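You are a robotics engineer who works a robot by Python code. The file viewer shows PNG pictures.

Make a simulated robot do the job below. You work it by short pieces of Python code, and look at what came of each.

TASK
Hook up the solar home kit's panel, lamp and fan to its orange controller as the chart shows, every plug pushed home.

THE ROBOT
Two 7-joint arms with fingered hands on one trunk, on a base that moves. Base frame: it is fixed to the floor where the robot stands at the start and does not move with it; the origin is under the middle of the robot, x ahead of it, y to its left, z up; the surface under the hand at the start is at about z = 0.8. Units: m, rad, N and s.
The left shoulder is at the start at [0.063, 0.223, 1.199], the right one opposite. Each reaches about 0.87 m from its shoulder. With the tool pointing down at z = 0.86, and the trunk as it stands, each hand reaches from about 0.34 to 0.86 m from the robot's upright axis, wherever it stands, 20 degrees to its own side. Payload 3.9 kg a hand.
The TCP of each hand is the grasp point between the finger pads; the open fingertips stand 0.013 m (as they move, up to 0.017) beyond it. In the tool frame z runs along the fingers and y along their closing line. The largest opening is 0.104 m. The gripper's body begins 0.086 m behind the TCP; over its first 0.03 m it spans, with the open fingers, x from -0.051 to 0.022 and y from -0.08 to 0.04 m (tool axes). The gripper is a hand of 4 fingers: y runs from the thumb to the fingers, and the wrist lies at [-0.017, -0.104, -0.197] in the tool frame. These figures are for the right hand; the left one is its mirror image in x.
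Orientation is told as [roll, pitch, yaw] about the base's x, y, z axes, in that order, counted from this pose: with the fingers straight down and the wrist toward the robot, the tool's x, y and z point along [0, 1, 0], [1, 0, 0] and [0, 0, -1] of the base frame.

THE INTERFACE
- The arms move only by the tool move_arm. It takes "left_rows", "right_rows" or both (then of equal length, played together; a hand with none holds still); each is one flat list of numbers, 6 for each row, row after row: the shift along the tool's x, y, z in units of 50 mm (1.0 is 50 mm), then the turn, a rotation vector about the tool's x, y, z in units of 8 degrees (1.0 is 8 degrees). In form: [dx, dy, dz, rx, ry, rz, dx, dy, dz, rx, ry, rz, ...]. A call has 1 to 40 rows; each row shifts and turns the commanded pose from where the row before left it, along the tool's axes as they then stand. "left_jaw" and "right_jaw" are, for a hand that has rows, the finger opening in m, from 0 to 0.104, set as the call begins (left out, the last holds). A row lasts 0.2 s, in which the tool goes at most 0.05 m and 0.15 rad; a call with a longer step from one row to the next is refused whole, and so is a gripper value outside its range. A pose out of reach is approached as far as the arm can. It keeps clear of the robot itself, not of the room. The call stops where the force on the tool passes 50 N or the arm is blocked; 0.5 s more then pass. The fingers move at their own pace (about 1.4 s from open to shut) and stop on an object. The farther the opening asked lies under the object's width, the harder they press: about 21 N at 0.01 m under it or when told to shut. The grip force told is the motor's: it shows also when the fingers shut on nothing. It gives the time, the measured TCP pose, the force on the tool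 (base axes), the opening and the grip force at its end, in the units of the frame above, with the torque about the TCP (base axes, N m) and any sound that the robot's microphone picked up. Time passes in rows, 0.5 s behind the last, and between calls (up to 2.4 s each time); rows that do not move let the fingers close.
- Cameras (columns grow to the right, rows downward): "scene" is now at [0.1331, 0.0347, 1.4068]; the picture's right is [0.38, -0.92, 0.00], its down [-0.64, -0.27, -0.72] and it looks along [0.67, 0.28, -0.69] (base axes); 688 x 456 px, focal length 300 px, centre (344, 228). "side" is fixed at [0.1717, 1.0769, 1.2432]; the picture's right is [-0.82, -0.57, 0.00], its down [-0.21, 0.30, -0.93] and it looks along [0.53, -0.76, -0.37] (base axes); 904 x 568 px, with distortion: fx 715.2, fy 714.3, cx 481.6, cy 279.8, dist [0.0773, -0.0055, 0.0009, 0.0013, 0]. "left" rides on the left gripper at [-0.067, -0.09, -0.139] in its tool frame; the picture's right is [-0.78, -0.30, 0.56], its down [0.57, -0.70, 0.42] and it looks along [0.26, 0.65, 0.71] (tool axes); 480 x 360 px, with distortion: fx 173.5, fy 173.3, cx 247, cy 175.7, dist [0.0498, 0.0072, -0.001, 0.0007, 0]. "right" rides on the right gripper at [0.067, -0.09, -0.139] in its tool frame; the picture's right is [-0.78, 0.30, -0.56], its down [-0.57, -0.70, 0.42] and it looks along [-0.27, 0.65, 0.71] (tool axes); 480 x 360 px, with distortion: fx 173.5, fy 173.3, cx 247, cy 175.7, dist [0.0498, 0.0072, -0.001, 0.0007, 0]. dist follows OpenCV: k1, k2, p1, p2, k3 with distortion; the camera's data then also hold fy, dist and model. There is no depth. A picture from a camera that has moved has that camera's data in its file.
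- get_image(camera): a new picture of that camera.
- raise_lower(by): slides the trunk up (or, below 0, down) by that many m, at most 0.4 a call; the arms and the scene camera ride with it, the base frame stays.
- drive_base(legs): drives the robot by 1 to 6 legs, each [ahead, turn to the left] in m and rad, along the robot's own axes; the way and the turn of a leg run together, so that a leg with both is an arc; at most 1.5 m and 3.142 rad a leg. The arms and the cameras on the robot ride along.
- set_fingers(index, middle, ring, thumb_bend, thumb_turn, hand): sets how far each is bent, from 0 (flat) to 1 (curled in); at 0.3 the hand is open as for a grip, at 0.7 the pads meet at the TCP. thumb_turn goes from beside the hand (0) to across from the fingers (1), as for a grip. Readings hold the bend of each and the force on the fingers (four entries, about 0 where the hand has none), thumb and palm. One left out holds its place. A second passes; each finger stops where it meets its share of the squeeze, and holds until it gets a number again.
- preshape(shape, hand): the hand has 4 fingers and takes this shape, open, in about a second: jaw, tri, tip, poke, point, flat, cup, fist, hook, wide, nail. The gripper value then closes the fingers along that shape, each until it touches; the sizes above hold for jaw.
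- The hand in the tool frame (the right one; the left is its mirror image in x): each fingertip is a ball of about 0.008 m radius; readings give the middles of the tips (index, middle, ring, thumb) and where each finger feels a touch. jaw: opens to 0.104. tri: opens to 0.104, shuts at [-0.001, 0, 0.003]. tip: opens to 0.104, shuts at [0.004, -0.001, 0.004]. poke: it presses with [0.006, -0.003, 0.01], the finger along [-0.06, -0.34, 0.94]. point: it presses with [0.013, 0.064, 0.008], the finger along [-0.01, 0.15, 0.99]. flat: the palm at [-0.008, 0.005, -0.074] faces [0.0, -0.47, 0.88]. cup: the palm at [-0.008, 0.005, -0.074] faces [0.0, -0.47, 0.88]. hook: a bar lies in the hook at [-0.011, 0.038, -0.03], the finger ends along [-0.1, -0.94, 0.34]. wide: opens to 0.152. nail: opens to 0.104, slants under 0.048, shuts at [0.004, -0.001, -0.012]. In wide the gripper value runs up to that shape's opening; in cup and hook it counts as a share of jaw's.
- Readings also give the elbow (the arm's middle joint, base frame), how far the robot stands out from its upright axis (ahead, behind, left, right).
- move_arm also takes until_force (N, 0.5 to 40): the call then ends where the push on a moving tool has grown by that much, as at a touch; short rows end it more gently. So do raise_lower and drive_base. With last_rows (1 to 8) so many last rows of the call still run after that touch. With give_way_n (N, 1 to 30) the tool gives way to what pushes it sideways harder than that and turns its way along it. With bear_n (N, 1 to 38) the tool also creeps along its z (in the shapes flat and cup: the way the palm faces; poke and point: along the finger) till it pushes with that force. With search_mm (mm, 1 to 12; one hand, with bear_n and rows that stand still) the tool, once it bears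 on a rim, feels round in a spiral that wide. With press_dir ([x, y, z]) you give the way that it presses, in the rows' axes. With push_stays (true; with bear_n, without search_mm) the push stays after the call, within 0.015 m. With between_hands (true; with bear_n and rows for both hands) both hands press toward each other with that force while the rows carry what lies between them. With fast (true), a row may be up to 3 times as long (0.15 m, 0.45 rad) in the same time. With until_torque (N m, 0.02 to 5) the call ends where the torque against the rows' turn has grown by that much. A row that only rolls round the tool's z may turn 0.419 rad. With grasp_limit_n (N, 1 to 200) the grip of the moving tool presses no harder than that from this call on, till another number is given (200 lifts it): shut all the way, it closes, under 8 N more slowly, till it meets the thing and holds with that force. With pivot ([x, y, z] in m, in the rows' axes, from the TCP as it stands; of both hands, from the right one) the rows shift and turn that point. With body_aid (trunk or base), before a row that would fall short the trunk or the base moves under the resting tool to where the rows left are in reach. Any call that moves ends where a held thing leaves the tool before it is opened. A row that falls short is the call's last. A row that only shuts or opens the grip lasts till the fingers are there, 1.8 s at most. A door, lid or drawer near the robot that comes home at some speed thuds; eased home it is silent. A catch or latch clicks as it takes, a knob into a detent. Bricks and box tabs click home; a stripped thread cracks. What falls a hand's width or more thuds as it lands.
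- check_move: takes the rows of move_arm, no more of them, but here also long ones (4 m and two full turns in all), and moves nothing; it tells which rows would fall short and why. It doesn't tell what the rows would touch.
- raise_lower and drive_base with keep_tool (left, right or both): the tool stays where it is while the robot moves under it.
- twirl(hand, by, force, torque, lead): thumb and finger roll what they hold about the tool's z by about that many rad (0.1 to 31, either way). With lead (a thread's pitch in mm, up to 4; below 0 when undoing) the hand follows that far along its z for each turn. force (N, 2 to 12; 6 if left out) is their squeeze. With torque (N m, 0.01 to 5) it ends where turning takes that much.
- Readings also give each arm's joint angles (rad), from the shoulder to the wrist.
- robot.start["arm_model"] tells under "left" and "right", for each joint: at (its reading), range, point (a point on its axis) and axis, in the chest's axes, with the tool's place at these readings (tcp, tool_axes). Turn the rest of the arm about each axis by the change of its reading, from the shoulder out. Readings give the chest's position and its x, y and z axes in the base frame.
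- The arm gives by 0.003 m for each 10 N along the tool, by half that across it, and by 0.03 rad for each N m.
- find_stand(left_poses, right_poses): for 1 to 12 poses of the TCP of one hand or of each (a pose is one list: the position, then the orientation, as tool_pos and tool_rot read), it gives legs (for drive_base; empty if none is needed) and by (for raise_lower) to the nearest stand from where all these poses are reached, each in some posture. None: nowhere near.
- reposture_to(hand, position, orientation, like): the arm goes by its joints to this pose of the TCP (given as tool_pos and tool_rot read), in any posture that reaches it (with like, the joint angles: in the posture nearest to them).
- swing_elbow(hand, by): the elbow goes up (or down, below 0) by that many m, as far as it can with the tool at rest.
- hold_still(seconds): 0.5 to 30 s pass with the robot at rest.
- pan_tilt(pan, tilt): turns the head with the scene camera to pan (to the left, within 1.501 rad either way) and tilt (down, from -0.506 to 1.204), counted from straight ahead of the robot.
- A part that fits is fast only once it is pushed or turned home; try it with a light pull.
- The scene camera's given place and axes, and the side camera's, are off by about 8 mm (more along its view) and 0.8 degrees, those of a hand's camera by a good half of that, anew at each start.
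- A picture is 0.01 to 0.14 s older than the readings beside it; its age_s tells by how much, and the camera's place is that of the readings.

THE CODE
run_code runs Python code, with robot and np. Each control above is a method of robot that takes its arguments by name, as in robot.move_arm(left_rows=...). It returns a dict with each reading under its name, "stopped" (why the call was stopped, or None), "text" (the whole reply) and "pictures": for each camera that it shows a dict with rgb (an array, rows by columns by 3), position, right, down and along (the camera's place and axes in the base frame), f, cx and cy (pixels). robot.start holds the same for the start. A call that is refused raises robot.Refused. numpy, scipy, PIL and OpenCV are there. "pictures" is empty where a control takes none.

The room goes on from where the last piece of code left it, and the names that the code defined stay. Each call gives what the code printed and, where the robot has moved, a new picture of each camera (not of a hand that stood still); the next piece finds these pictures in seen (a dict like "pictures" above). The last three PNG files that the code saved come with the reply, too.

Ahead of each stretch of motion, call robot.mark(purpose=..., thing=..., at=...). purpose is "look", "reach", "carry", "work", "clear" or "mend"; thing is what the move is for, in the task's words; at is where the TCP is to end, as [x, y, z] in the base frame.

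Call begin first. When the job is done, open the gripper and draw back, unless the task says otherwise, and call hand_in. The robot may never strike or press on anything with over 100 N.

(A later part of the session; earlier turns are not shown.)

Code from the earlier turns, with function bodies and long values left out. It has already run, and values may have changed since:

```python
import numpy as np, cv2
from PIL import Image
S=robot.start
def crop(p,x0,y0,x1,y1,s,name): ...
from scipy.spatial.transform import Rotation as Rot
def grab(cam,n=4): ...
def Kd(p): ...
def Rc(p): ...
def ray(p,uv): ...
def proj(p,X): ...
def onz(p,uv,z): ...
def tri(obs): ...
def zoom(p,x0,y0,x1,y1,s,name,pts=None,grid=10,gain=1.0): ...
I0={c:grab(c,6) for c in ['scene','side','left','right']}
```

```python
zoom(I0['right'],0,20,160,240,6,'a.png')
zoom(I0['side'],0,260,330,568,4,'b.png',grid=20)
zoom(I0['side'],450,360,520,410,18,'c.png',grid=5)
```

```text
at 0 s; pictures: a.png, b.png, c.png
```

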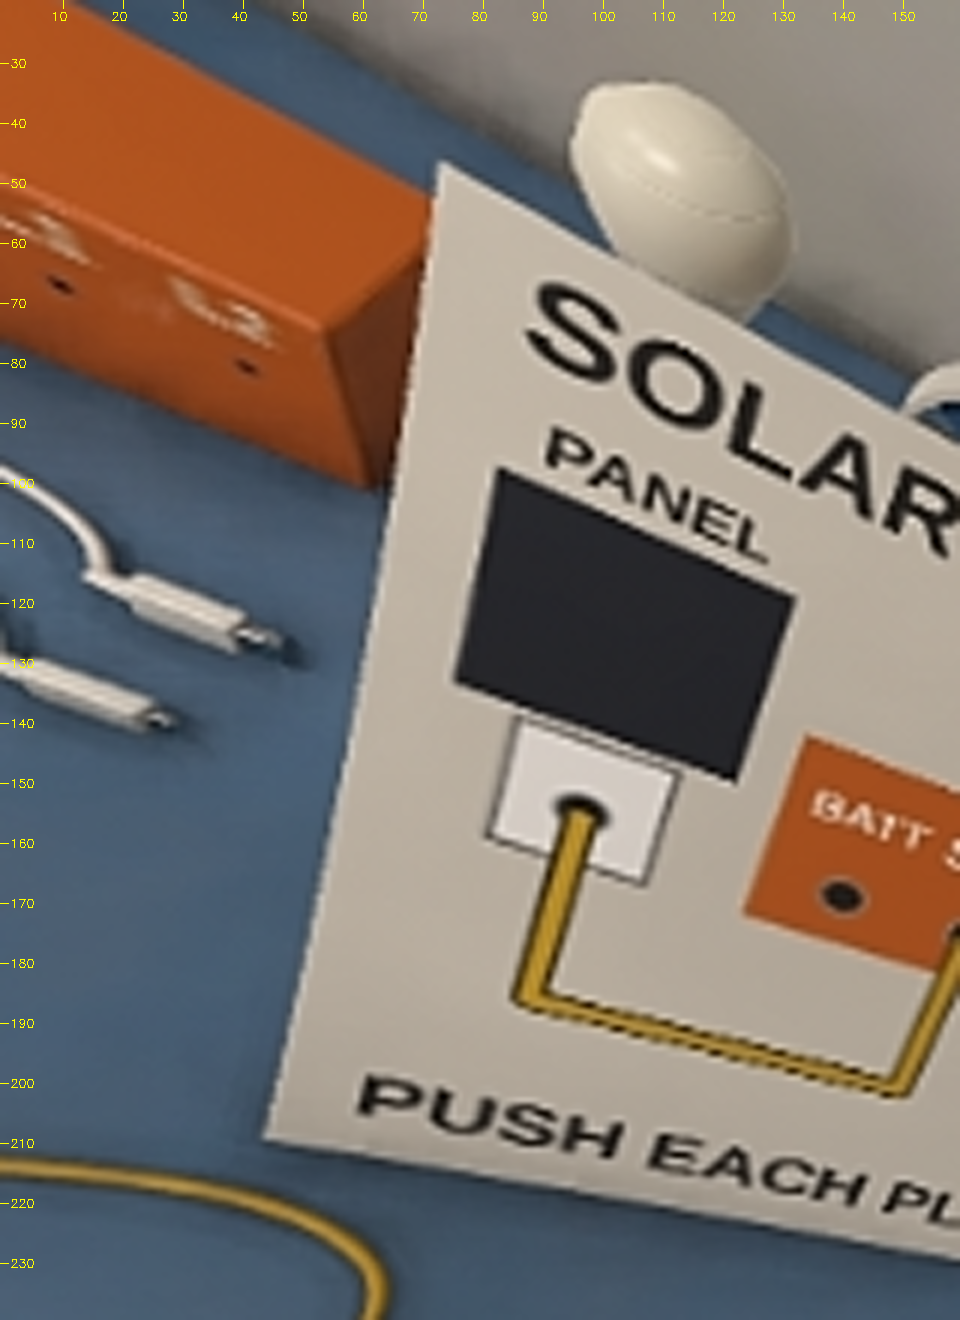

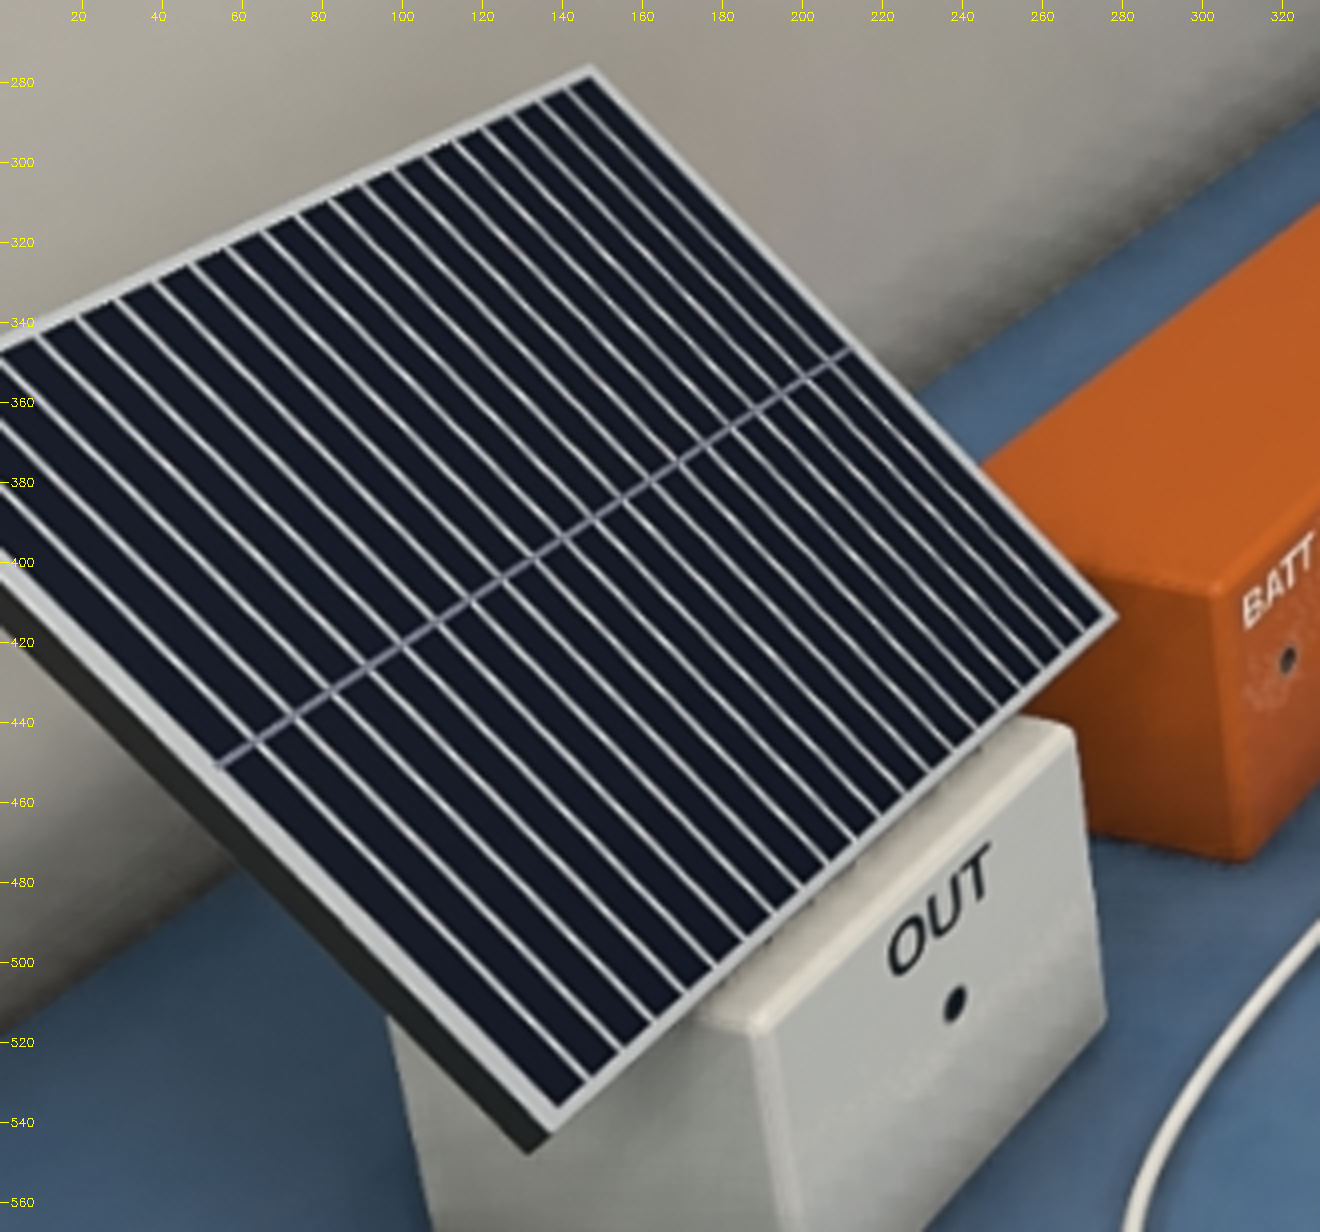

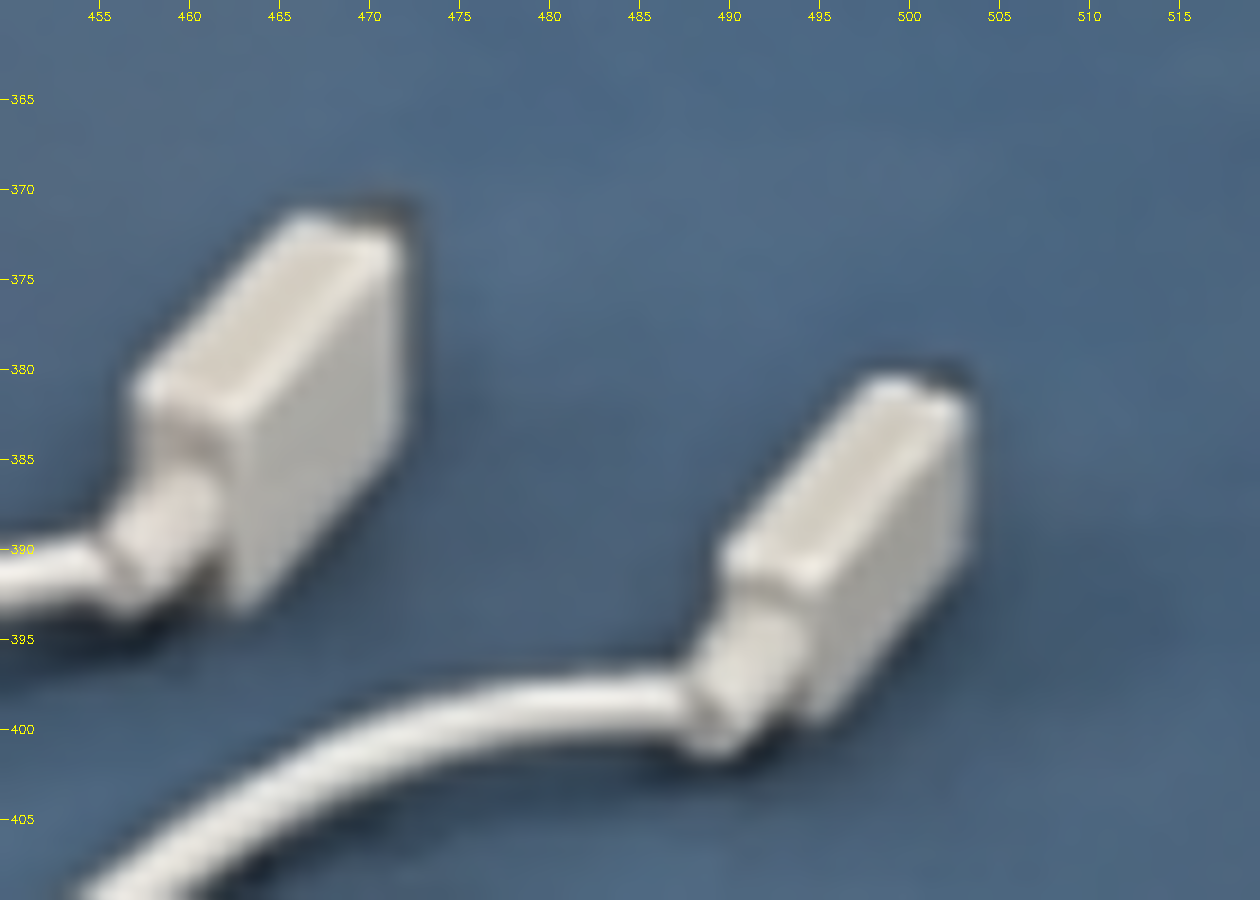

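```python
from scipy.optimize import least_squares
def z2p(x0,y0,s): return lambda X,Y:(x0+X/s-0.5,y0+Y/s-0.5)
sc1=z2p(130,160,8); sd1=z2p(290,230,5); lf1=z2p(200,50,6); sd2=z2p(440,340,5); sd3=z2p(460,90,4); sc2=z2p(270,130,5); rt1=z2p(0,20,6); sd4=z2p(0,260,4)
def blob(p,uv,r=3,show=False):
    g=p['rgb'].astype(float).sum(2)
    u,v=uv
    for it in range(3):
        x0,y0=int(round(u)),int(round(v))
        w=g[y0-r:y0+r+1,x0-r:x0+r+1]
        bg=np.median(np.r_[w[0],w[-1],w[:,0],w[:,-1]])
        d=np.clip(bg-w-0.15*(bg-w.min()),0,None)
        yy,xx=np.mgrid[y0-r:y0+r+1,x0-r:x0+r+1]
        u,v=(d*xx).sum()/d.sum(),(d*yy).sum()/d.sum()
    return (u,v)
B=lambda c,uv,r=3: blob(I0[c],uv,r)
OBS={
'OUT':{'scene':B('scene',sc1(299,255)),'side':B('side',sd4(955,1004),7)},
'BATT':{'scene':B('scene',sc1(632,277)),'side':B('side',sd1(160,975),5)},
'SUN':{'scene':B('scene',sc1(737,285)),'side':B('side',sd1(260,870),5)},
'USB':{'scene':B('scene',sc1(843,291),4),'side':B('side',sd1(351,777),7)},
'L1':{'scene':B('scene',sc1(948,299),2),'side':B('side',sd1(434,691),4),'left':B('left',lf1(269,608),2),'right':B('right',rt1(62,285))},
'L2':{'scene':B('scene',sc1(1053,306),2),'side':B('side',sd1(509,612),4),'left':B('left',lf1(318,552),2),'right':B('right',rt1(247,367))},
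'LAMP':{'side':B('side',sd1(687,429),4),'left':B('left',lf1(452,394),2)},
'chTL':{'scene':sc2(70,107),'side':sd3(190,254),'right':rt1(441,159)},
'chTR':{'scene':sc2(1062,166),'side':sd3(479,57)},
'chBL':{'scene':sc2(63,749),'side':sd3(641,1117),'right':rt1(262,1139),'left':lf1(915,612)},
'chBR':{'scene':sc2(954,827),'side':sd3(785,678),'right':(940/4-.5,977/4-.5)},
'chFoot':{'side':sd1(920,588),'left':lf1(573,463)},
'cBATT':{'scene':B('scene',sc2(317,463),4),'side':sd3(497,582),'right':B('right',rt1(842,896),6),'left':B('left',lf1(917,52),5)},
'cP1':{'scene':sc2(105,250),'side':sd3(301,421),'right':rt1(497,466),'left':lf1(536,90)},
'cP2':{'scene':sc2(247,259),'side':sd3(351,373),'right':rt1(796,597)},
'cP3':{'scene':sc2(242,399),'side':sd3(438,549),'right':rt1(736,784),'left':lf1(791,80)},
'cP4':{'scene':sc2(103,388),'side':sd3(396,601),'right':rt1(454,681),'left':lf1(656,236)},
'cO4':{'scene':sc2(265,497),'side':sd3(508,652),'right':rt1(743,914),'left':lf1(896,155)},
'cY':{'scene':sc2(168,602),'side':sd3(559,841),'right':rt1(528,997),'left':lf1(891,368)},
'Y1tip':{'scene':sc1(535,820),'side':sd2(581,652),'left':lf1(474,987)},
'Y2tip':{'scene':sc1(447,915),'side':sd2(776,718),'left':lf1(523,1064)},
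'Y1back':{'scene':sc1(653,848),'side':sd2(666,541),'left':lf1(553,927)},
'Y2back':{'scene':sc1(573,944),'side':sd2(853,602),'left':lf1(608,1004)},
'WAback':{'scene':sc1(1001,527),'side':sd1(835,808),'left':lf1(438,650),'right':rt1(98,574)},
'WCback':{'scene':sc1(960,612),'side':sd1(996,850),'left':lf1(491,692)},
'ctlTFL':{'scene':sc1(548,198),'side':sd1(72,885)},
'ctlTFR':{'scene':sc1(1102,234),'side':sd1(538,445),'right':rt1(325,328),'left':lf1(308,483)},
'ctlTBR':{'scene':sc1(1164,101),'side':sd1(218,393),'left':lf1(234,433)},
'ctlBFR':{'scene':sc1(1135,396),'side':sd1(552,735),'right':rt1(368,491),'left':lf1(380,563)},
'ctlBFL':{'scene':sc1(612,361),'side':sd1(108,1227)},
'pvBR':{'scene':sc1(502,166),'side':sd4(1118,617)},
'pbTFR':{'scene':sc1(397,187),'side':sd4(1072,732)},
'pbBFR':{'scene':sc1(463,350),'side':sd4(1107,1018)},
'lampTFL':{'side':sd1(619,362),'left':lf1(378,412)},
'lampTFR':{'side':sd1(731,264),'left':lf1(465,288)},
'lampBFL':{'side':sd1(635,631),'left':lf1(438,492)},
'lampBFR':{'side':sd1(738,518),'left':lf1(526,394)},
'fanTFL':{'side':sd1(792,202),'left':lf1(530,215)},
'fanBFL':{'side':sd1(797,448),'left':lf1(583,324)},
}
cams=['scene','side','left','right']
def adj(p,d):
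    q=dict(p); R=Rc(p)@Rot.from_rotvec(d[3:]).as_matrix()
    q['position']=np.array(p['position'])+Rc(p)@d[:3]; q['right'],q['down'],q['along']=R.T
    return q
names=list(OBS)
X0=np.array([tri([(I0[c],uv) for c,uv in OBS[n].items()])[0] for n in names])
sig={'scene':(0.006,0.009),'side':(0.006,0.009),'left':(0.003,0.005),'right':(0.003,0.005)}
def res(x):
    D=x[:24].reshape(4,6); X=x[24:].reshape(-1,3); r=[]
    for i,c in enumerate(cams):
        q=adj(I0[c],D[i]); idx=[j for j,n in enumerate(names) if c in OBS[n]]
        r+=list(((proj(q,X[idx])-np.array([OBS[names[j]][c] for j in idx]))/0.4).ravel())
        r+=list(D[i,:3]/sig[c][0])+list(D[i,3:]/sig[c][1])
    g=lambda n:X[names.index(n)]
    for n in['BATT','SUN','USB','L1','OUT','LAMP']: r.append((g(n)[2]-g('L2')[2])/0.0004)
    for n in['ctlBFL','pbBFR','lampBFL','lampBFR','fanBFL']: r.append((g(n)[2]-g('ctlBFR')[2])/0.001)
    r.append((g('chTL')[2]-g('chTR')[2])/0.0005);r.append((g('chBL')[2]-g('chBR')[2])/0.0005)
    r.append((g('Y1tip')[2]-g('Y2tip')[2])/0.0005); r.append((g('Y1tip')[2]-g('ctlBFR')[2]-0.005)/0.001); r.append((g('chBL')[2]-g('ctlBFR')[2]-0.002)/0.001)
    return np.array(r)
s=least_squares(res,np.r_[np.zeros(24),X0.ravel()],loss='soft_l1')
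D0=dict(zip(cams,s.x[:24].reshape(4,6))); PT=dict(zip(names,s.x[24:].reshape(-1,3)))
print(D0, np.sqrt(np.mean(s.fun**2)))
C0={c:adj(I0[c],D0[c]) for c in cams}
for n in names: print(n,PT[n],[np.round(np.linalg.norm(proj(C0[c],PT[n])-uv),1) for c,uv in OBS[n].items()])
```

```text
{'scene': array([-0.0023,  0.0075,  0.0035, -0.0021,  0.0125, -0.0025]), 'side': array([ 0.0073,  0.0028,  0.    , -0.0023, -0.0027, -0.0011]), 'left': array([-0.0022, -0.0001, -0.0005, -0.002 , -0.0012,  0.0037]), 'right': array([ 0.0018, -0.0005,  0.0007,  0.0044,  0.0031,  0.0027])} 0.562595440851569
OUT [0.6021 0.7961 0.8486] [np.float64(0.1), np.float64(0.0)]
BATT [0.6398 0.6715 0.8487] [np.float64(0.2), np.float64(0.1)]
SUN [0.651  0.6337 0.8487] [np.float64(0.0), np.float64(0.0)]
USB [0.6629 0.595  0.8486] [np.float64(0.1), np.float64(0.0)]
L1 [0.6742 0.5568 0.8486] [np.float64(0.1), np.float64(0.1), np.float64(0.1), np.float64(0.2)]
L2 [0.6858 0.5186 0.8486] [np.float64(0.2), np.float64(0.2), np.float64(0.1), np.float64(0.2)]
LAMP [0.718  0.4132 0.8486] [np.float64(0.1), np.float64(0.2)]
chTL [0.6216 0.3737 1.0684] [np.float64(0.2), np.float64(0.1), np.float64(0.1)]
chTR [ 0.7406 -0.0284  1.0685] [np.float64(0.0), np.float64(0.2)]
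chBL [0.478  0.3317 0.8083] [np.float64(0.1), np.float64(0.3), np.float64(0.3), np.float64(0.2)]
chBR [ 0.5979 -0.0715  0.8082] [np.float64(0.2), np.float64(0.1), np.float64(0.4)]
chFoot [0.6626 0.3857 0.8065] [np.float64(0.0), np.float64(0.1)]
cBATT [0.5824 0.2412 0.9388] [np.float64(0.2), np.float64(0.4), np.float64(0.2), np.float64(0.2)]
cP1 [0.5968 0.349  1.0163] [np.float64(0.1), np.float64(0.1), np.float64(0.0), np.float64(0.2)]
cP2 [0.6151 0.2884 1.0163] [np.float64(0.0), np.float64(0.1), np.float64(0.2)]
cP3 [0.5854 0.2795 0.9608] [np.float64(0.4), np.float64(0.4), np.float64(0.1), np.float64(0.6)]
cP4 [0.5669 0.34   0.9625] [np.float64(0.1), np.float64(0.1), np.float64(0.1), np.float64(0.1)]
cO4 [0.5671 0.2613 0.923 ] [np.float64(0.2), np.float64(0.0), np.float64(0.1), np.float64(0.2)]
cY [0.5287 0.2956 0.8767] [np.float64(0.2), np.float64(0.2), np.float64(0.1), np.float64(0.2)]
Y1tip [0.4406 0.5575 0.8109] [np.float64(0.4), np.float64(0.1), np.float64(0.2)]
Y2tip [0.4008 0.554  0.8111] [np.float64(0.4), np.float64(0.1), np.float64(0.2)]
Y1back [0.445  0.5152 0.8105] [np.float64(0.2), np.float64(0.0), np.float64(0.2)]
Y2back [0.4052 0.5118 0.8106] [np.float64(0.5), np.float64(0.1), np.float64(0.2)]
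WAback [0.6072 0.4967 0.8124] [np.float64(0.3), np.float64(0.2), np.float64(0.6), np.float64(0.3)]
WCback [0.5684 0.4867 0.8096] [np.float64(0.4), np.float64(0.1), np.float64(0.9)]
ctlTFL [0.6353 0.6942 0.8819] [np.float64(0.1), np.float64(0.0)]
ctlTFR [0.6945 0.4971 0.882 ] [np.float64(0.1), np.float64(0.1), np.float64(0.3), np.float64(0.4)]
ctlTBR [0.7763 0.5214 0.8832] [np.float64(0.3), np.float64(0.3), np.float64(0.6)]
ctlBFR [0.6936 0.4976 0.8057] [np.float64(0.2), np.float64(1.4), np.float64(0.3), np.float64(0.2)]
ctlBFL [0.6347 0.6941 0.8057] [np.float64(0.1), np.float64(0.0)]
pvBR [0.6403 0.7187 0.8851] [np.float64(0.1), np.float64(0.0)]
pbTFR [0.6187 0.7497 0.8805] [np.float64(0.4), np.float64(0.1)]
pbBFR [0.6174 0.7503 0.8062] [np.float64(0.2), np.float64(0.1)]
lampTFL [0.7103 0.4483 0.8819] [np.float64(0.2), np.float64(1.6)]
lampTFR [0.73   0.379  0.8818] [np.float64(0.2), np.float64(1.0)]
lampBFL [0.709  0.4478 0.8064] [np.float64(0.1), np.float64(0.5)]
lampBFR [0.7293 0.3794 0.8059] [np.float64(0.0), np.float64(0.1)]
fanTFL [0.744  0.3339 0.8823] [np.float64(0.1), np.float64(0.3)]
fanBFL [0.7442 0.3334 0.8059] [np.float64(0.1), np.float64(0.3)]
at 0 s; pictures: none, as the robot has not moved
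```

```python
d=PT['BATT']-PT['L2']; print(np.degrees(np.arctan2(-d[0],d[1])))
d=PT['OUT']-PT['LAMP']; print(np.degrees(np.arctan2(-d[0],d[1])))
d=PT['chTL']-PT['chTR']; print(np.degrees(np.arctan2(-d[0],d[1])))
TH=np.radians(16.75)
RT=Rot.from_euler('z',TH).as_matrix()
toT=lambda X:np.array(X)@RT
fromT=lambda X:np.array(X)@RT.T
ZT=0.8055
# fan hole on the socket plane
o,v=ray(C0['side'],B('side',sd1(843,266),4)); u0=toT(PT['LAMP'])[0]
PT['FAN']=o+v*(u0-toT(o)[0])/toT(v)[0]
print('fan by z',toT(onz(C0['side'],B('side',sd1(843,266),4),0.8486)))
for n in PT: print(n,toT(PT[n]))
for n,c,uv,z in [('R1tip','side',sd3(218,559),0.81),('R2tip','side',sd3(253,539),0.81),('R2front','scene',sc2(1080,456),0.81),('R2back','scene',sc2(1084,498),0.81),('Rloop','scene',sc2(1055,782),0.807),
  ('tabFL','scene',(39,305),ZT),('tabFR','scene',(579,355),ZT),('tabBR','scene',(497,182),ZT),('tabBR','side',(444,207),ZT),('tabFR','side',(726,233),ZT),('ribback','side',sd3(162,932),0.808)]:
    print(n,toT(onz(C0[c],uv,z)))
print('bulb',toT(tri([(C0['side'],(390.5,215)),(C0['left'],lf1(268,175))])[0]))
print('fan hub',toT(tri([(C0['side'],(431,225)),(C0['right'],(170,97))])[0]))
def ortho(p,z,u0=0.4,u1=1.1,v0=-0.55,v1=0.75,res=0.001):
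    vs=np.arange(v1,v0,-res); us=np.arange(u1,u0,-res)
    V,U=np.meshgrid(vs,us); X=fromT(np.stack([U,V,np.full_like(U,z)],-1).reshape(-1,3))
    uv=proj(p,X).reshape(U.shape+(2,)).astype(np.float32)
    im=cv2.remap(p['rgb'],uv[...,0],uv[...,1],cv2.INTER_CUBIC)
    st=0.1 if res>=0.001 else 0.02
    for u in np.arange(np.ceil(u0/st)*st,u1,st):
        y=int((u1-u)/res); cv2.line(im,(0,y),(12,y),(255,255,0),1); cv2.putText(im,'%.2f'%u,(14,y+4),0,0.4,(255,255,0),1)
    for v in np.arange(np.ceil(v0/st)*st,v1,st):
        x=int((v1-v)/res); cv2.line(im,(x,0),(x,12),(255,255,0),1); cv2.putText(im,'%.2f'%v,(x-14,24),0,0.4,(255,255,0),1)
    return im
Image.fromarray(ortho(C0['scene'],0.808)).save('a.png')
Image.fromarray(ortho(C0['side'],0.808)).save('b.png')
```

```text
16.73676870516709
16.83848912622058
16.48572207993814
fan by z [0.8069 0.0685 0.8486]
OUT [0.806  0.5888 0.8486]
BATT [0.8062 0.4586 0.8487]
SUN [0.806  0.4192 0.8487]
USB [0.8062 0.3788 0.8486]
L1 [0.8061 0.3389 0.8486]
L2 [0.8061 0.299  0.8486]
LAMP [0.8066 0.1888 0.8486]
chTL [0.703  0.1787 1.0684]
chTR [ 0.701  -0.2406  1.0685]
chBL [0.5533 0.1799 0.8083]
chBR [ 0.552  -0.2408  0.8082]
chFoot [0.7457 0.1783 0.8065]
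cBATT [0.6272 0.0632 0.9388]
cP1 [0.6721 0.1621 1.0163]
cP2 [0.6721 0.0989 1.0163]
cP3 [0.6411 0.0989 0.9608]
cP4 [0.6409 0.1622 0.9625]
cO4 [0.6184 0.0867 0.923 ]
cY [0.5914 0.1307 0.8767]
Y1tip [0.5826 0.4069 0.8109]
Y2tip [0.5435 0.4149 0.8111]
Y1back [0.5745 0.3651 0.8105]
Y2back [0.5355 0.3733 0.8106]
WAback [0.7246 0.3006 0.8124]
WCback [0.6846 0.3023 0.8096]
ctlTFL [0.8084 0.4817 0.8819]
ctlTFR [0.8083 0.2759 0.882 ]
ctlTBR [0.8936 0.2756 0.8832]
ctlBFR [0.8076 0.2766 0.8057]
ctlBFL [0.8078 0.4818 0.8057]
pvBR [0.8203 0.5037 0.8851]
pbTFR [0.8085 0.5396 0.8805]
pbBFR [0.8074 0.5406 0.8062]
lampTFL [0.8093 0.2246 0.8819]
lampTFR [0.8082 0.1525 0.8818]
lampBFL [0.808  0.2245 0.8064]
lampBFR [0.8077 0.1531 0.8059]
fanTFL [0.8086 0.1053 0.8823]
fanBFL [0.8087 0.1048 0.8059]
FAN [0.8066 0.0694 0.849 ]
R1tip [ 0.8336 -0.3231  0.81  ]
R2tip [ 0.826  -0.3606  0.81  ]
R2front [ 0.8182 -0.3614  0.81  ]
R2back [ 0.782  -0.3549  0.81  ]
Rloop [ 0.583  -0.2944  0.807 ]
tabFL [0.4313 0.7011 0.8055]
tabFR [ 0.4335 -0.4533  0.8055]
tabBR [ 1.0302 -0.4521  0.8055]
tabBR [ 1.0288 -0.4435  0.8055]
tabFR [ 0.4393 -0.4412  0.8055]
ribback [0.7339 0.0969 0.808 ]
bulb [0.853  0.1879 0.9815]
fan hub [0.8504 0.0714 0.9389]
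at 0 s; pictures: a.png, b.png
```

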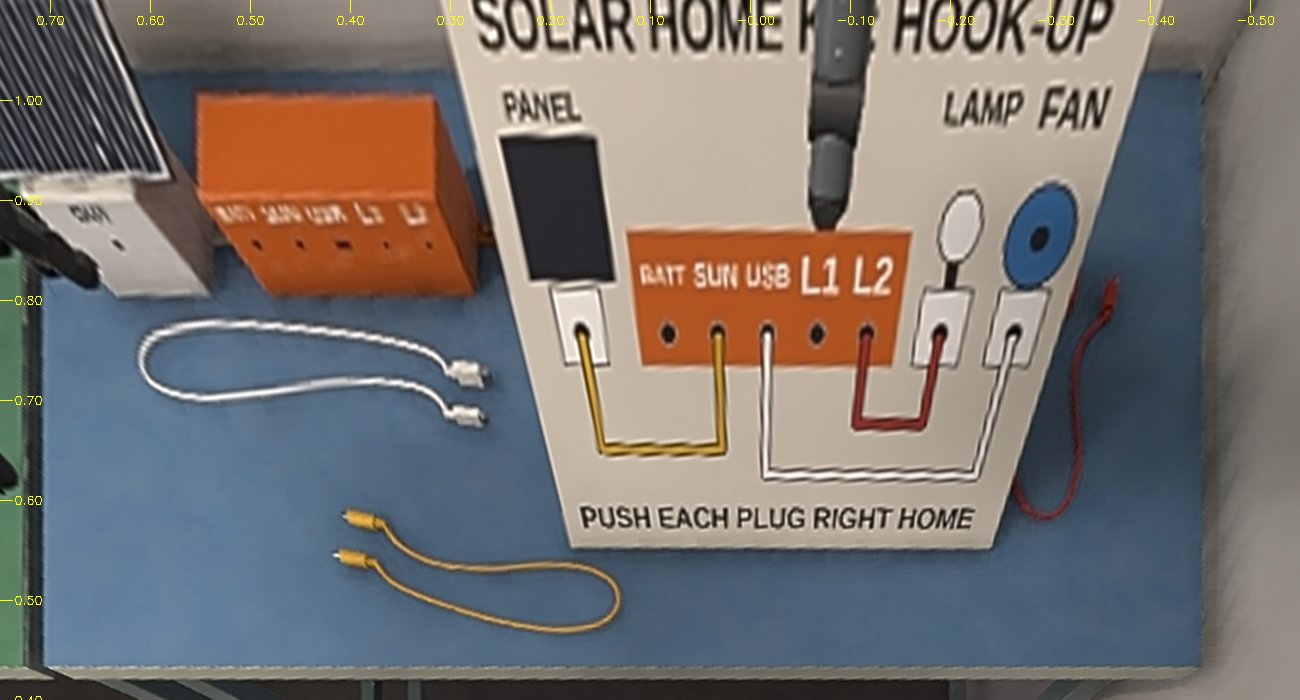

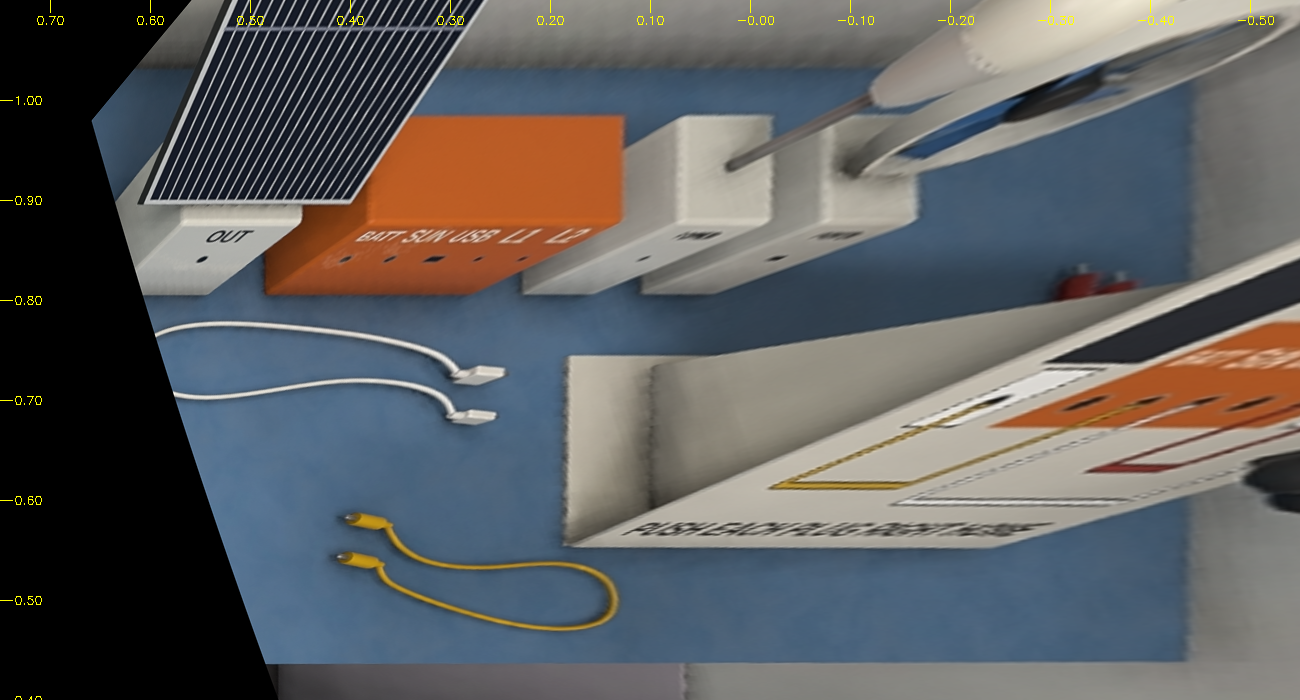

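```python
AM=S['arm_model']
def fk(hand,q,full=False):
    m=AM[hand]; R=np.eye(3); t=np.zeros(3); pts=[]; axs=[]
    for i in range(7):
        p=np.array(m['point'][i]); a=np.array(m['axis'][i]); a=a/np.linalg.norm(a)
        pts.append(R@p+t); axs.append(R@a)
        th=q[i]-m['at'][i]; K=np.array([[0,-a[2],a[1]],[a[2],0,-a[0]],[-a[1],a[0],0]])
        Ri=np.eye(3)+np.sin(th)*K+(1-np.cos(th))*K@K
        t=R@(p-Ri@p)+t; R=R@Ri
    P=R@np.array(m['tcp'])+t; Rt=R@np.array(m['tool_axes']).T
    return (P,Rt,np.array(pts),np.array(axs)) if full else (P,Rt)
R0=np.array([[0,1,0],[1,0,0],[0,0,-1.]]).T
def rpy2R(r): return Rot.from_euler('xyz',r).as_matrix()@R0
def R2rpy(R): return Rot.from_matrix(R@R0.T).as_euler('xyz')
for h in['left','right']:
    P,R,pts,axs=fk(h,AM[h]['at'],True); print(h,(pts-P)@R, axs@R)
zoom(I0['side'],345,370,375,400,30,'a.png',grid=5,gain=1.8)
zoom(I0['side'],600,0,904,250,4,'b.png',gain=1.6,grid=20)
zoom(I0['scene'],280,0,560,210,5,'c.png',gain=1.6,grid=20)
```

```text
left [[-0.3543 -0.2611 -0.1193]
 [-0.2853 -0.2684 -0.1206]
 [-0.2246 -0.2955 -0.0648]
 [-0.0635 -0.3401  0.0532]
 [-0.038  -0.2606 -0.023 ]
 [ 0.0168 -0.1044 -0.1966]
 [ 0.0168 -0.0713 -0.1527]] [[-0.9552  0.0001  0.2959]
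 [ 0.1055  0.9345  0.3401]
 [-0.6987  0.313  -0.6434]
 [-0.2781  0.7097  0.6473]
 [ 0.0289 -0.6673  0.7442]
 [-0.9996 -0.0235  0.0177]
 [-0.     -0.6019 -0.7986]]
right [[-0.2486 -0.4261 -0.0356]
 [-0.3107 -0.4061 -0.0596]
 [-0.3327 -0.3263 -0.0857]
 [-0.3553 -0.1345 -0.1532]
 [-0.256  -0.0908 -0.1849]
 [-0.0169 -0.1044 -0.1965]
 [-0.0169 -0.0713 -0.1526]] [[-0.9553  0.     -0.2956]
 [-0.288   0.2254  0.9307]
 [-0.2527  0.9196 -0.3009]
 [-0.145  -0.3435 -0.9279]
 [ 0.9675  0.147  -0.2056]
 [ 0.2419 -0.7749  0.5839]
 [ 0.      0.6018  0.7986]]
at 0 s; pictures: a.png, b.png, c.png
```

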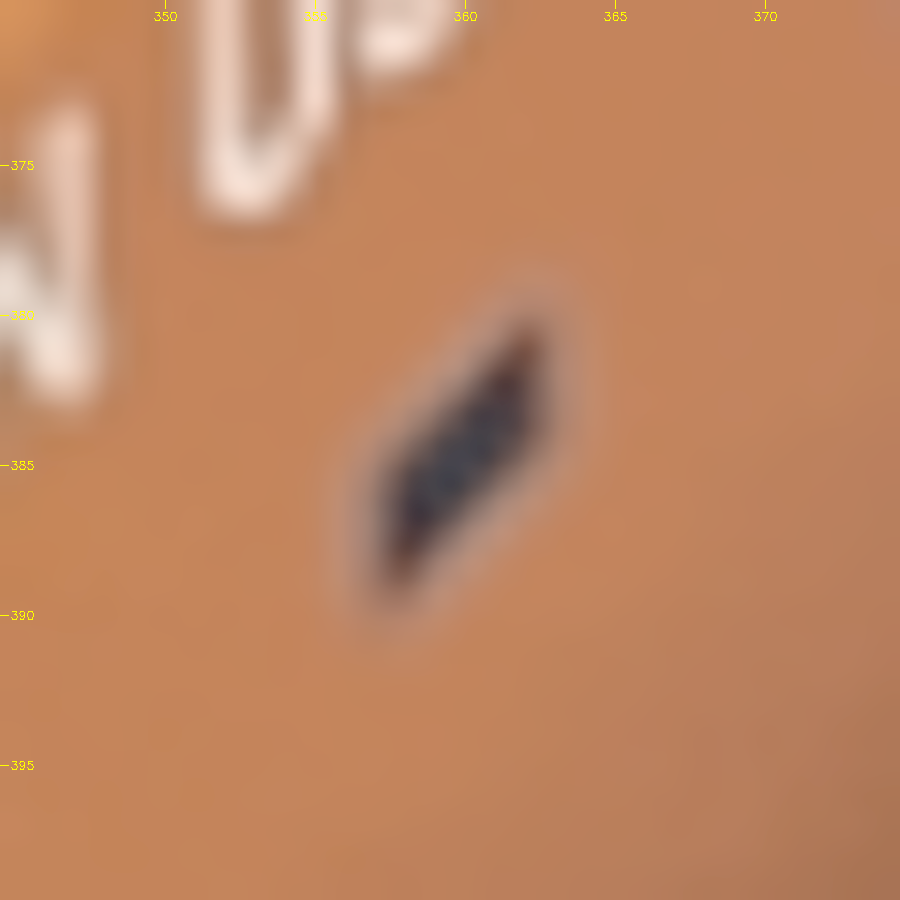

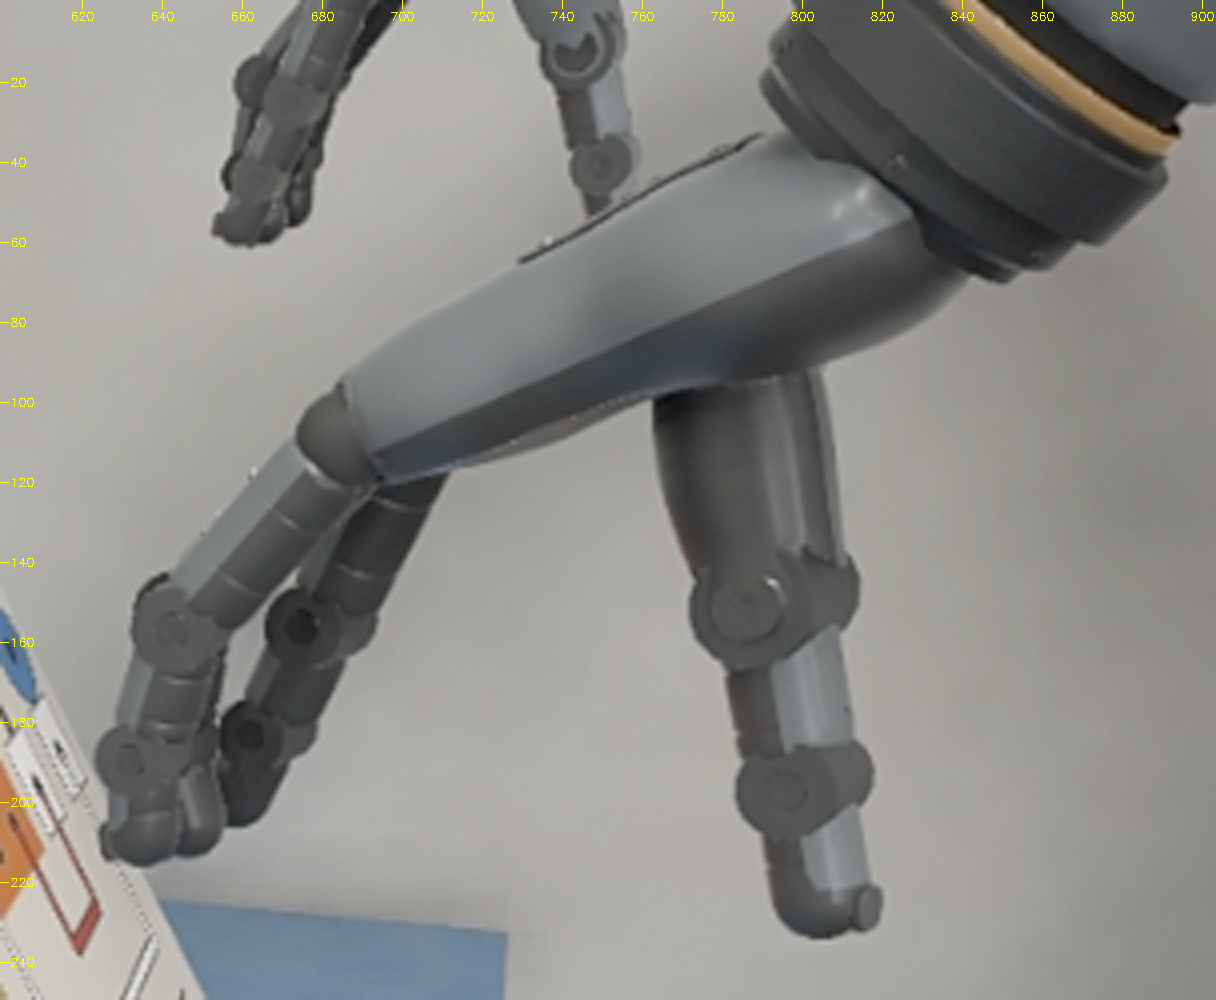

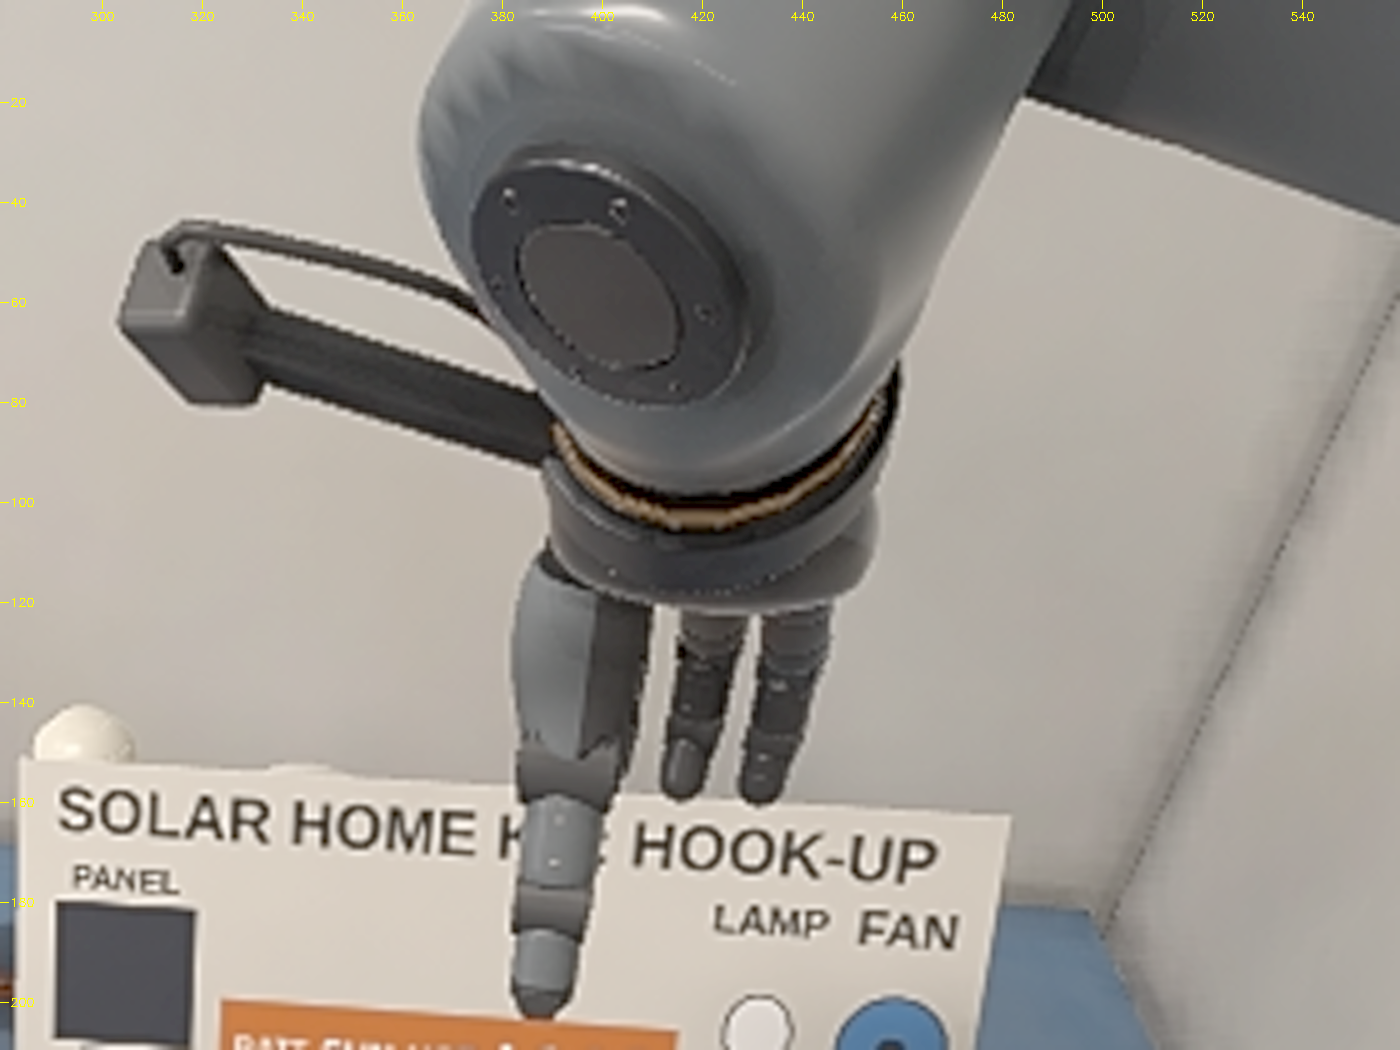

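```python
def onplane(p,uv,P0,n):
    o,v=ray(p,uv); return o+v*((np.array(P0)-o)@n)/(v@n)
PL=np.array(S['left_tool_pos']); RL=rpy2R(S['left_tool_rot'])
sd5=z2p(600,0,4)
for n,uv,x in [('ringMCP',(335,440),0.037),('ringPIP',(170,630),0.044),('ringDIP',(128,760),0.044),('ringtip',(143,835),0.0354),('idxPIP',(300,625),-0.004),('idxDIP',(250,735),-0.004),('idxtip',(240,795),-0.0125),('thMCP',(745,607),0.01),('thIP',(788,790),0.008),('thtip',(822,897),0),('thbase',(735,400),0),('palm heel',(900,250),0.02),('back',(520,262),0.02),('fl a',(760,85),0.017),('fl b',(1165,185),0.017),('fl c',(1000,280),0.017)]:
    X=onplane(C0['side'],sd5(*uv),PL+RL[:,0]*x,RL[:,0]); print(n,(X-PL)@RL)
V=RT[:,1];U=RT[:,0]
for uv in [(162,932),(180,870),(240,685),(303,500),(566,995)]:
    print('rib',toT(onplane(C0['side'],sd3(*uv),fromT([0,0.097,0]),V)))
sd6=z2p(450,360,18)
for n,uv,z in [('A bottom rear',(240,615),ZT),('A bottom front',(403,435),ZT),('C bottom rear',(818,725),ZT),('C bottom front',(970,555),ZT)]:
    print(n,toT(onz(C0['side'],sd6(*uv),z)))
for n,uv,u in [('A top rear',(243,405),0.7205),('A top front',(403,238),0.7205),('C top rear',(820,572),0.681),('C top front',(970,400),0.681)]:
    print(n,toT(onplane(C0['side'],sd6(*uv),fromT([u,0,0]),U)))
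Image.fromarray(np.hstack([ortho(C0[c],0.813,0.64,0.78,0.22,0.33,0.00025) for c in ['scene','left','right']])).save('a.png')
Image.fromarray(np.hstack([ortho(C0[c],0.811,0.50,0.62,0.33,0.44,0.00025) for c in ['scene','left','side']])).save('b.png')
zoom(I0['scene'],0,100,200,456,3,'c.png',gain=1.8,grid=20)
```

```text
ringMCP [ 0.037   0.0245 -0.0832]
ringPIP [ 0.044   0.0501 -0.0462]
ringDIP [ 0.044   0.0564 -0.0196]
ringtip [ 0.0354  0.0555 -0.0024]
idxPIP [-0.004   0.0422 -0.0397]
idxDIP [-0.004   0.0503 -0.0157]
idxtip [-0.0125  0.0544 -0.0002]
thMCP [ 0.01   -0.0444 -0.0552]
thIP [ 0.008  -0.0564 -0.0225]
thtip [ 0.     -0.0638 -0.0012]
thbase [-0.     -0.0346 -0.09  ]
palm heel [ 0.02   -0.0608 -0.1181]
back [ 0.02    0.0006 -0.114 ]
fl a [ 0.017  -0.034  -0.1435]
fl b [ 0.017  -0.0962 -0.1287]
fl c [ 0.017  -0.0759 -0.1137]
rib [0.7339 0.097  0.808 ]
rib [0.7275 0.097  0.833 ]
rib [0.7071 0.097  0.9047]
rib [0.687 0.097 0.972]
rib [0.5904 0.097  0.8058]
A bottom rear [0.7194 0.2932 0.8055]
A bottom front [0.7169 0.268  0.8055]
C bottom rear [0.6796 0.2943 0.8055]
C bottom front [0.6765 0.2709 0.8055]
A top rear [0.7205 0.2892 0.8187]
A top front [0.7205 0.2574 0.8142]
C top rear [0.681  0.2895 0.8138]
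C top front [0.681  0.2559 0.8081]
at 0 s; pictures: a.png, b.png, c.png
```

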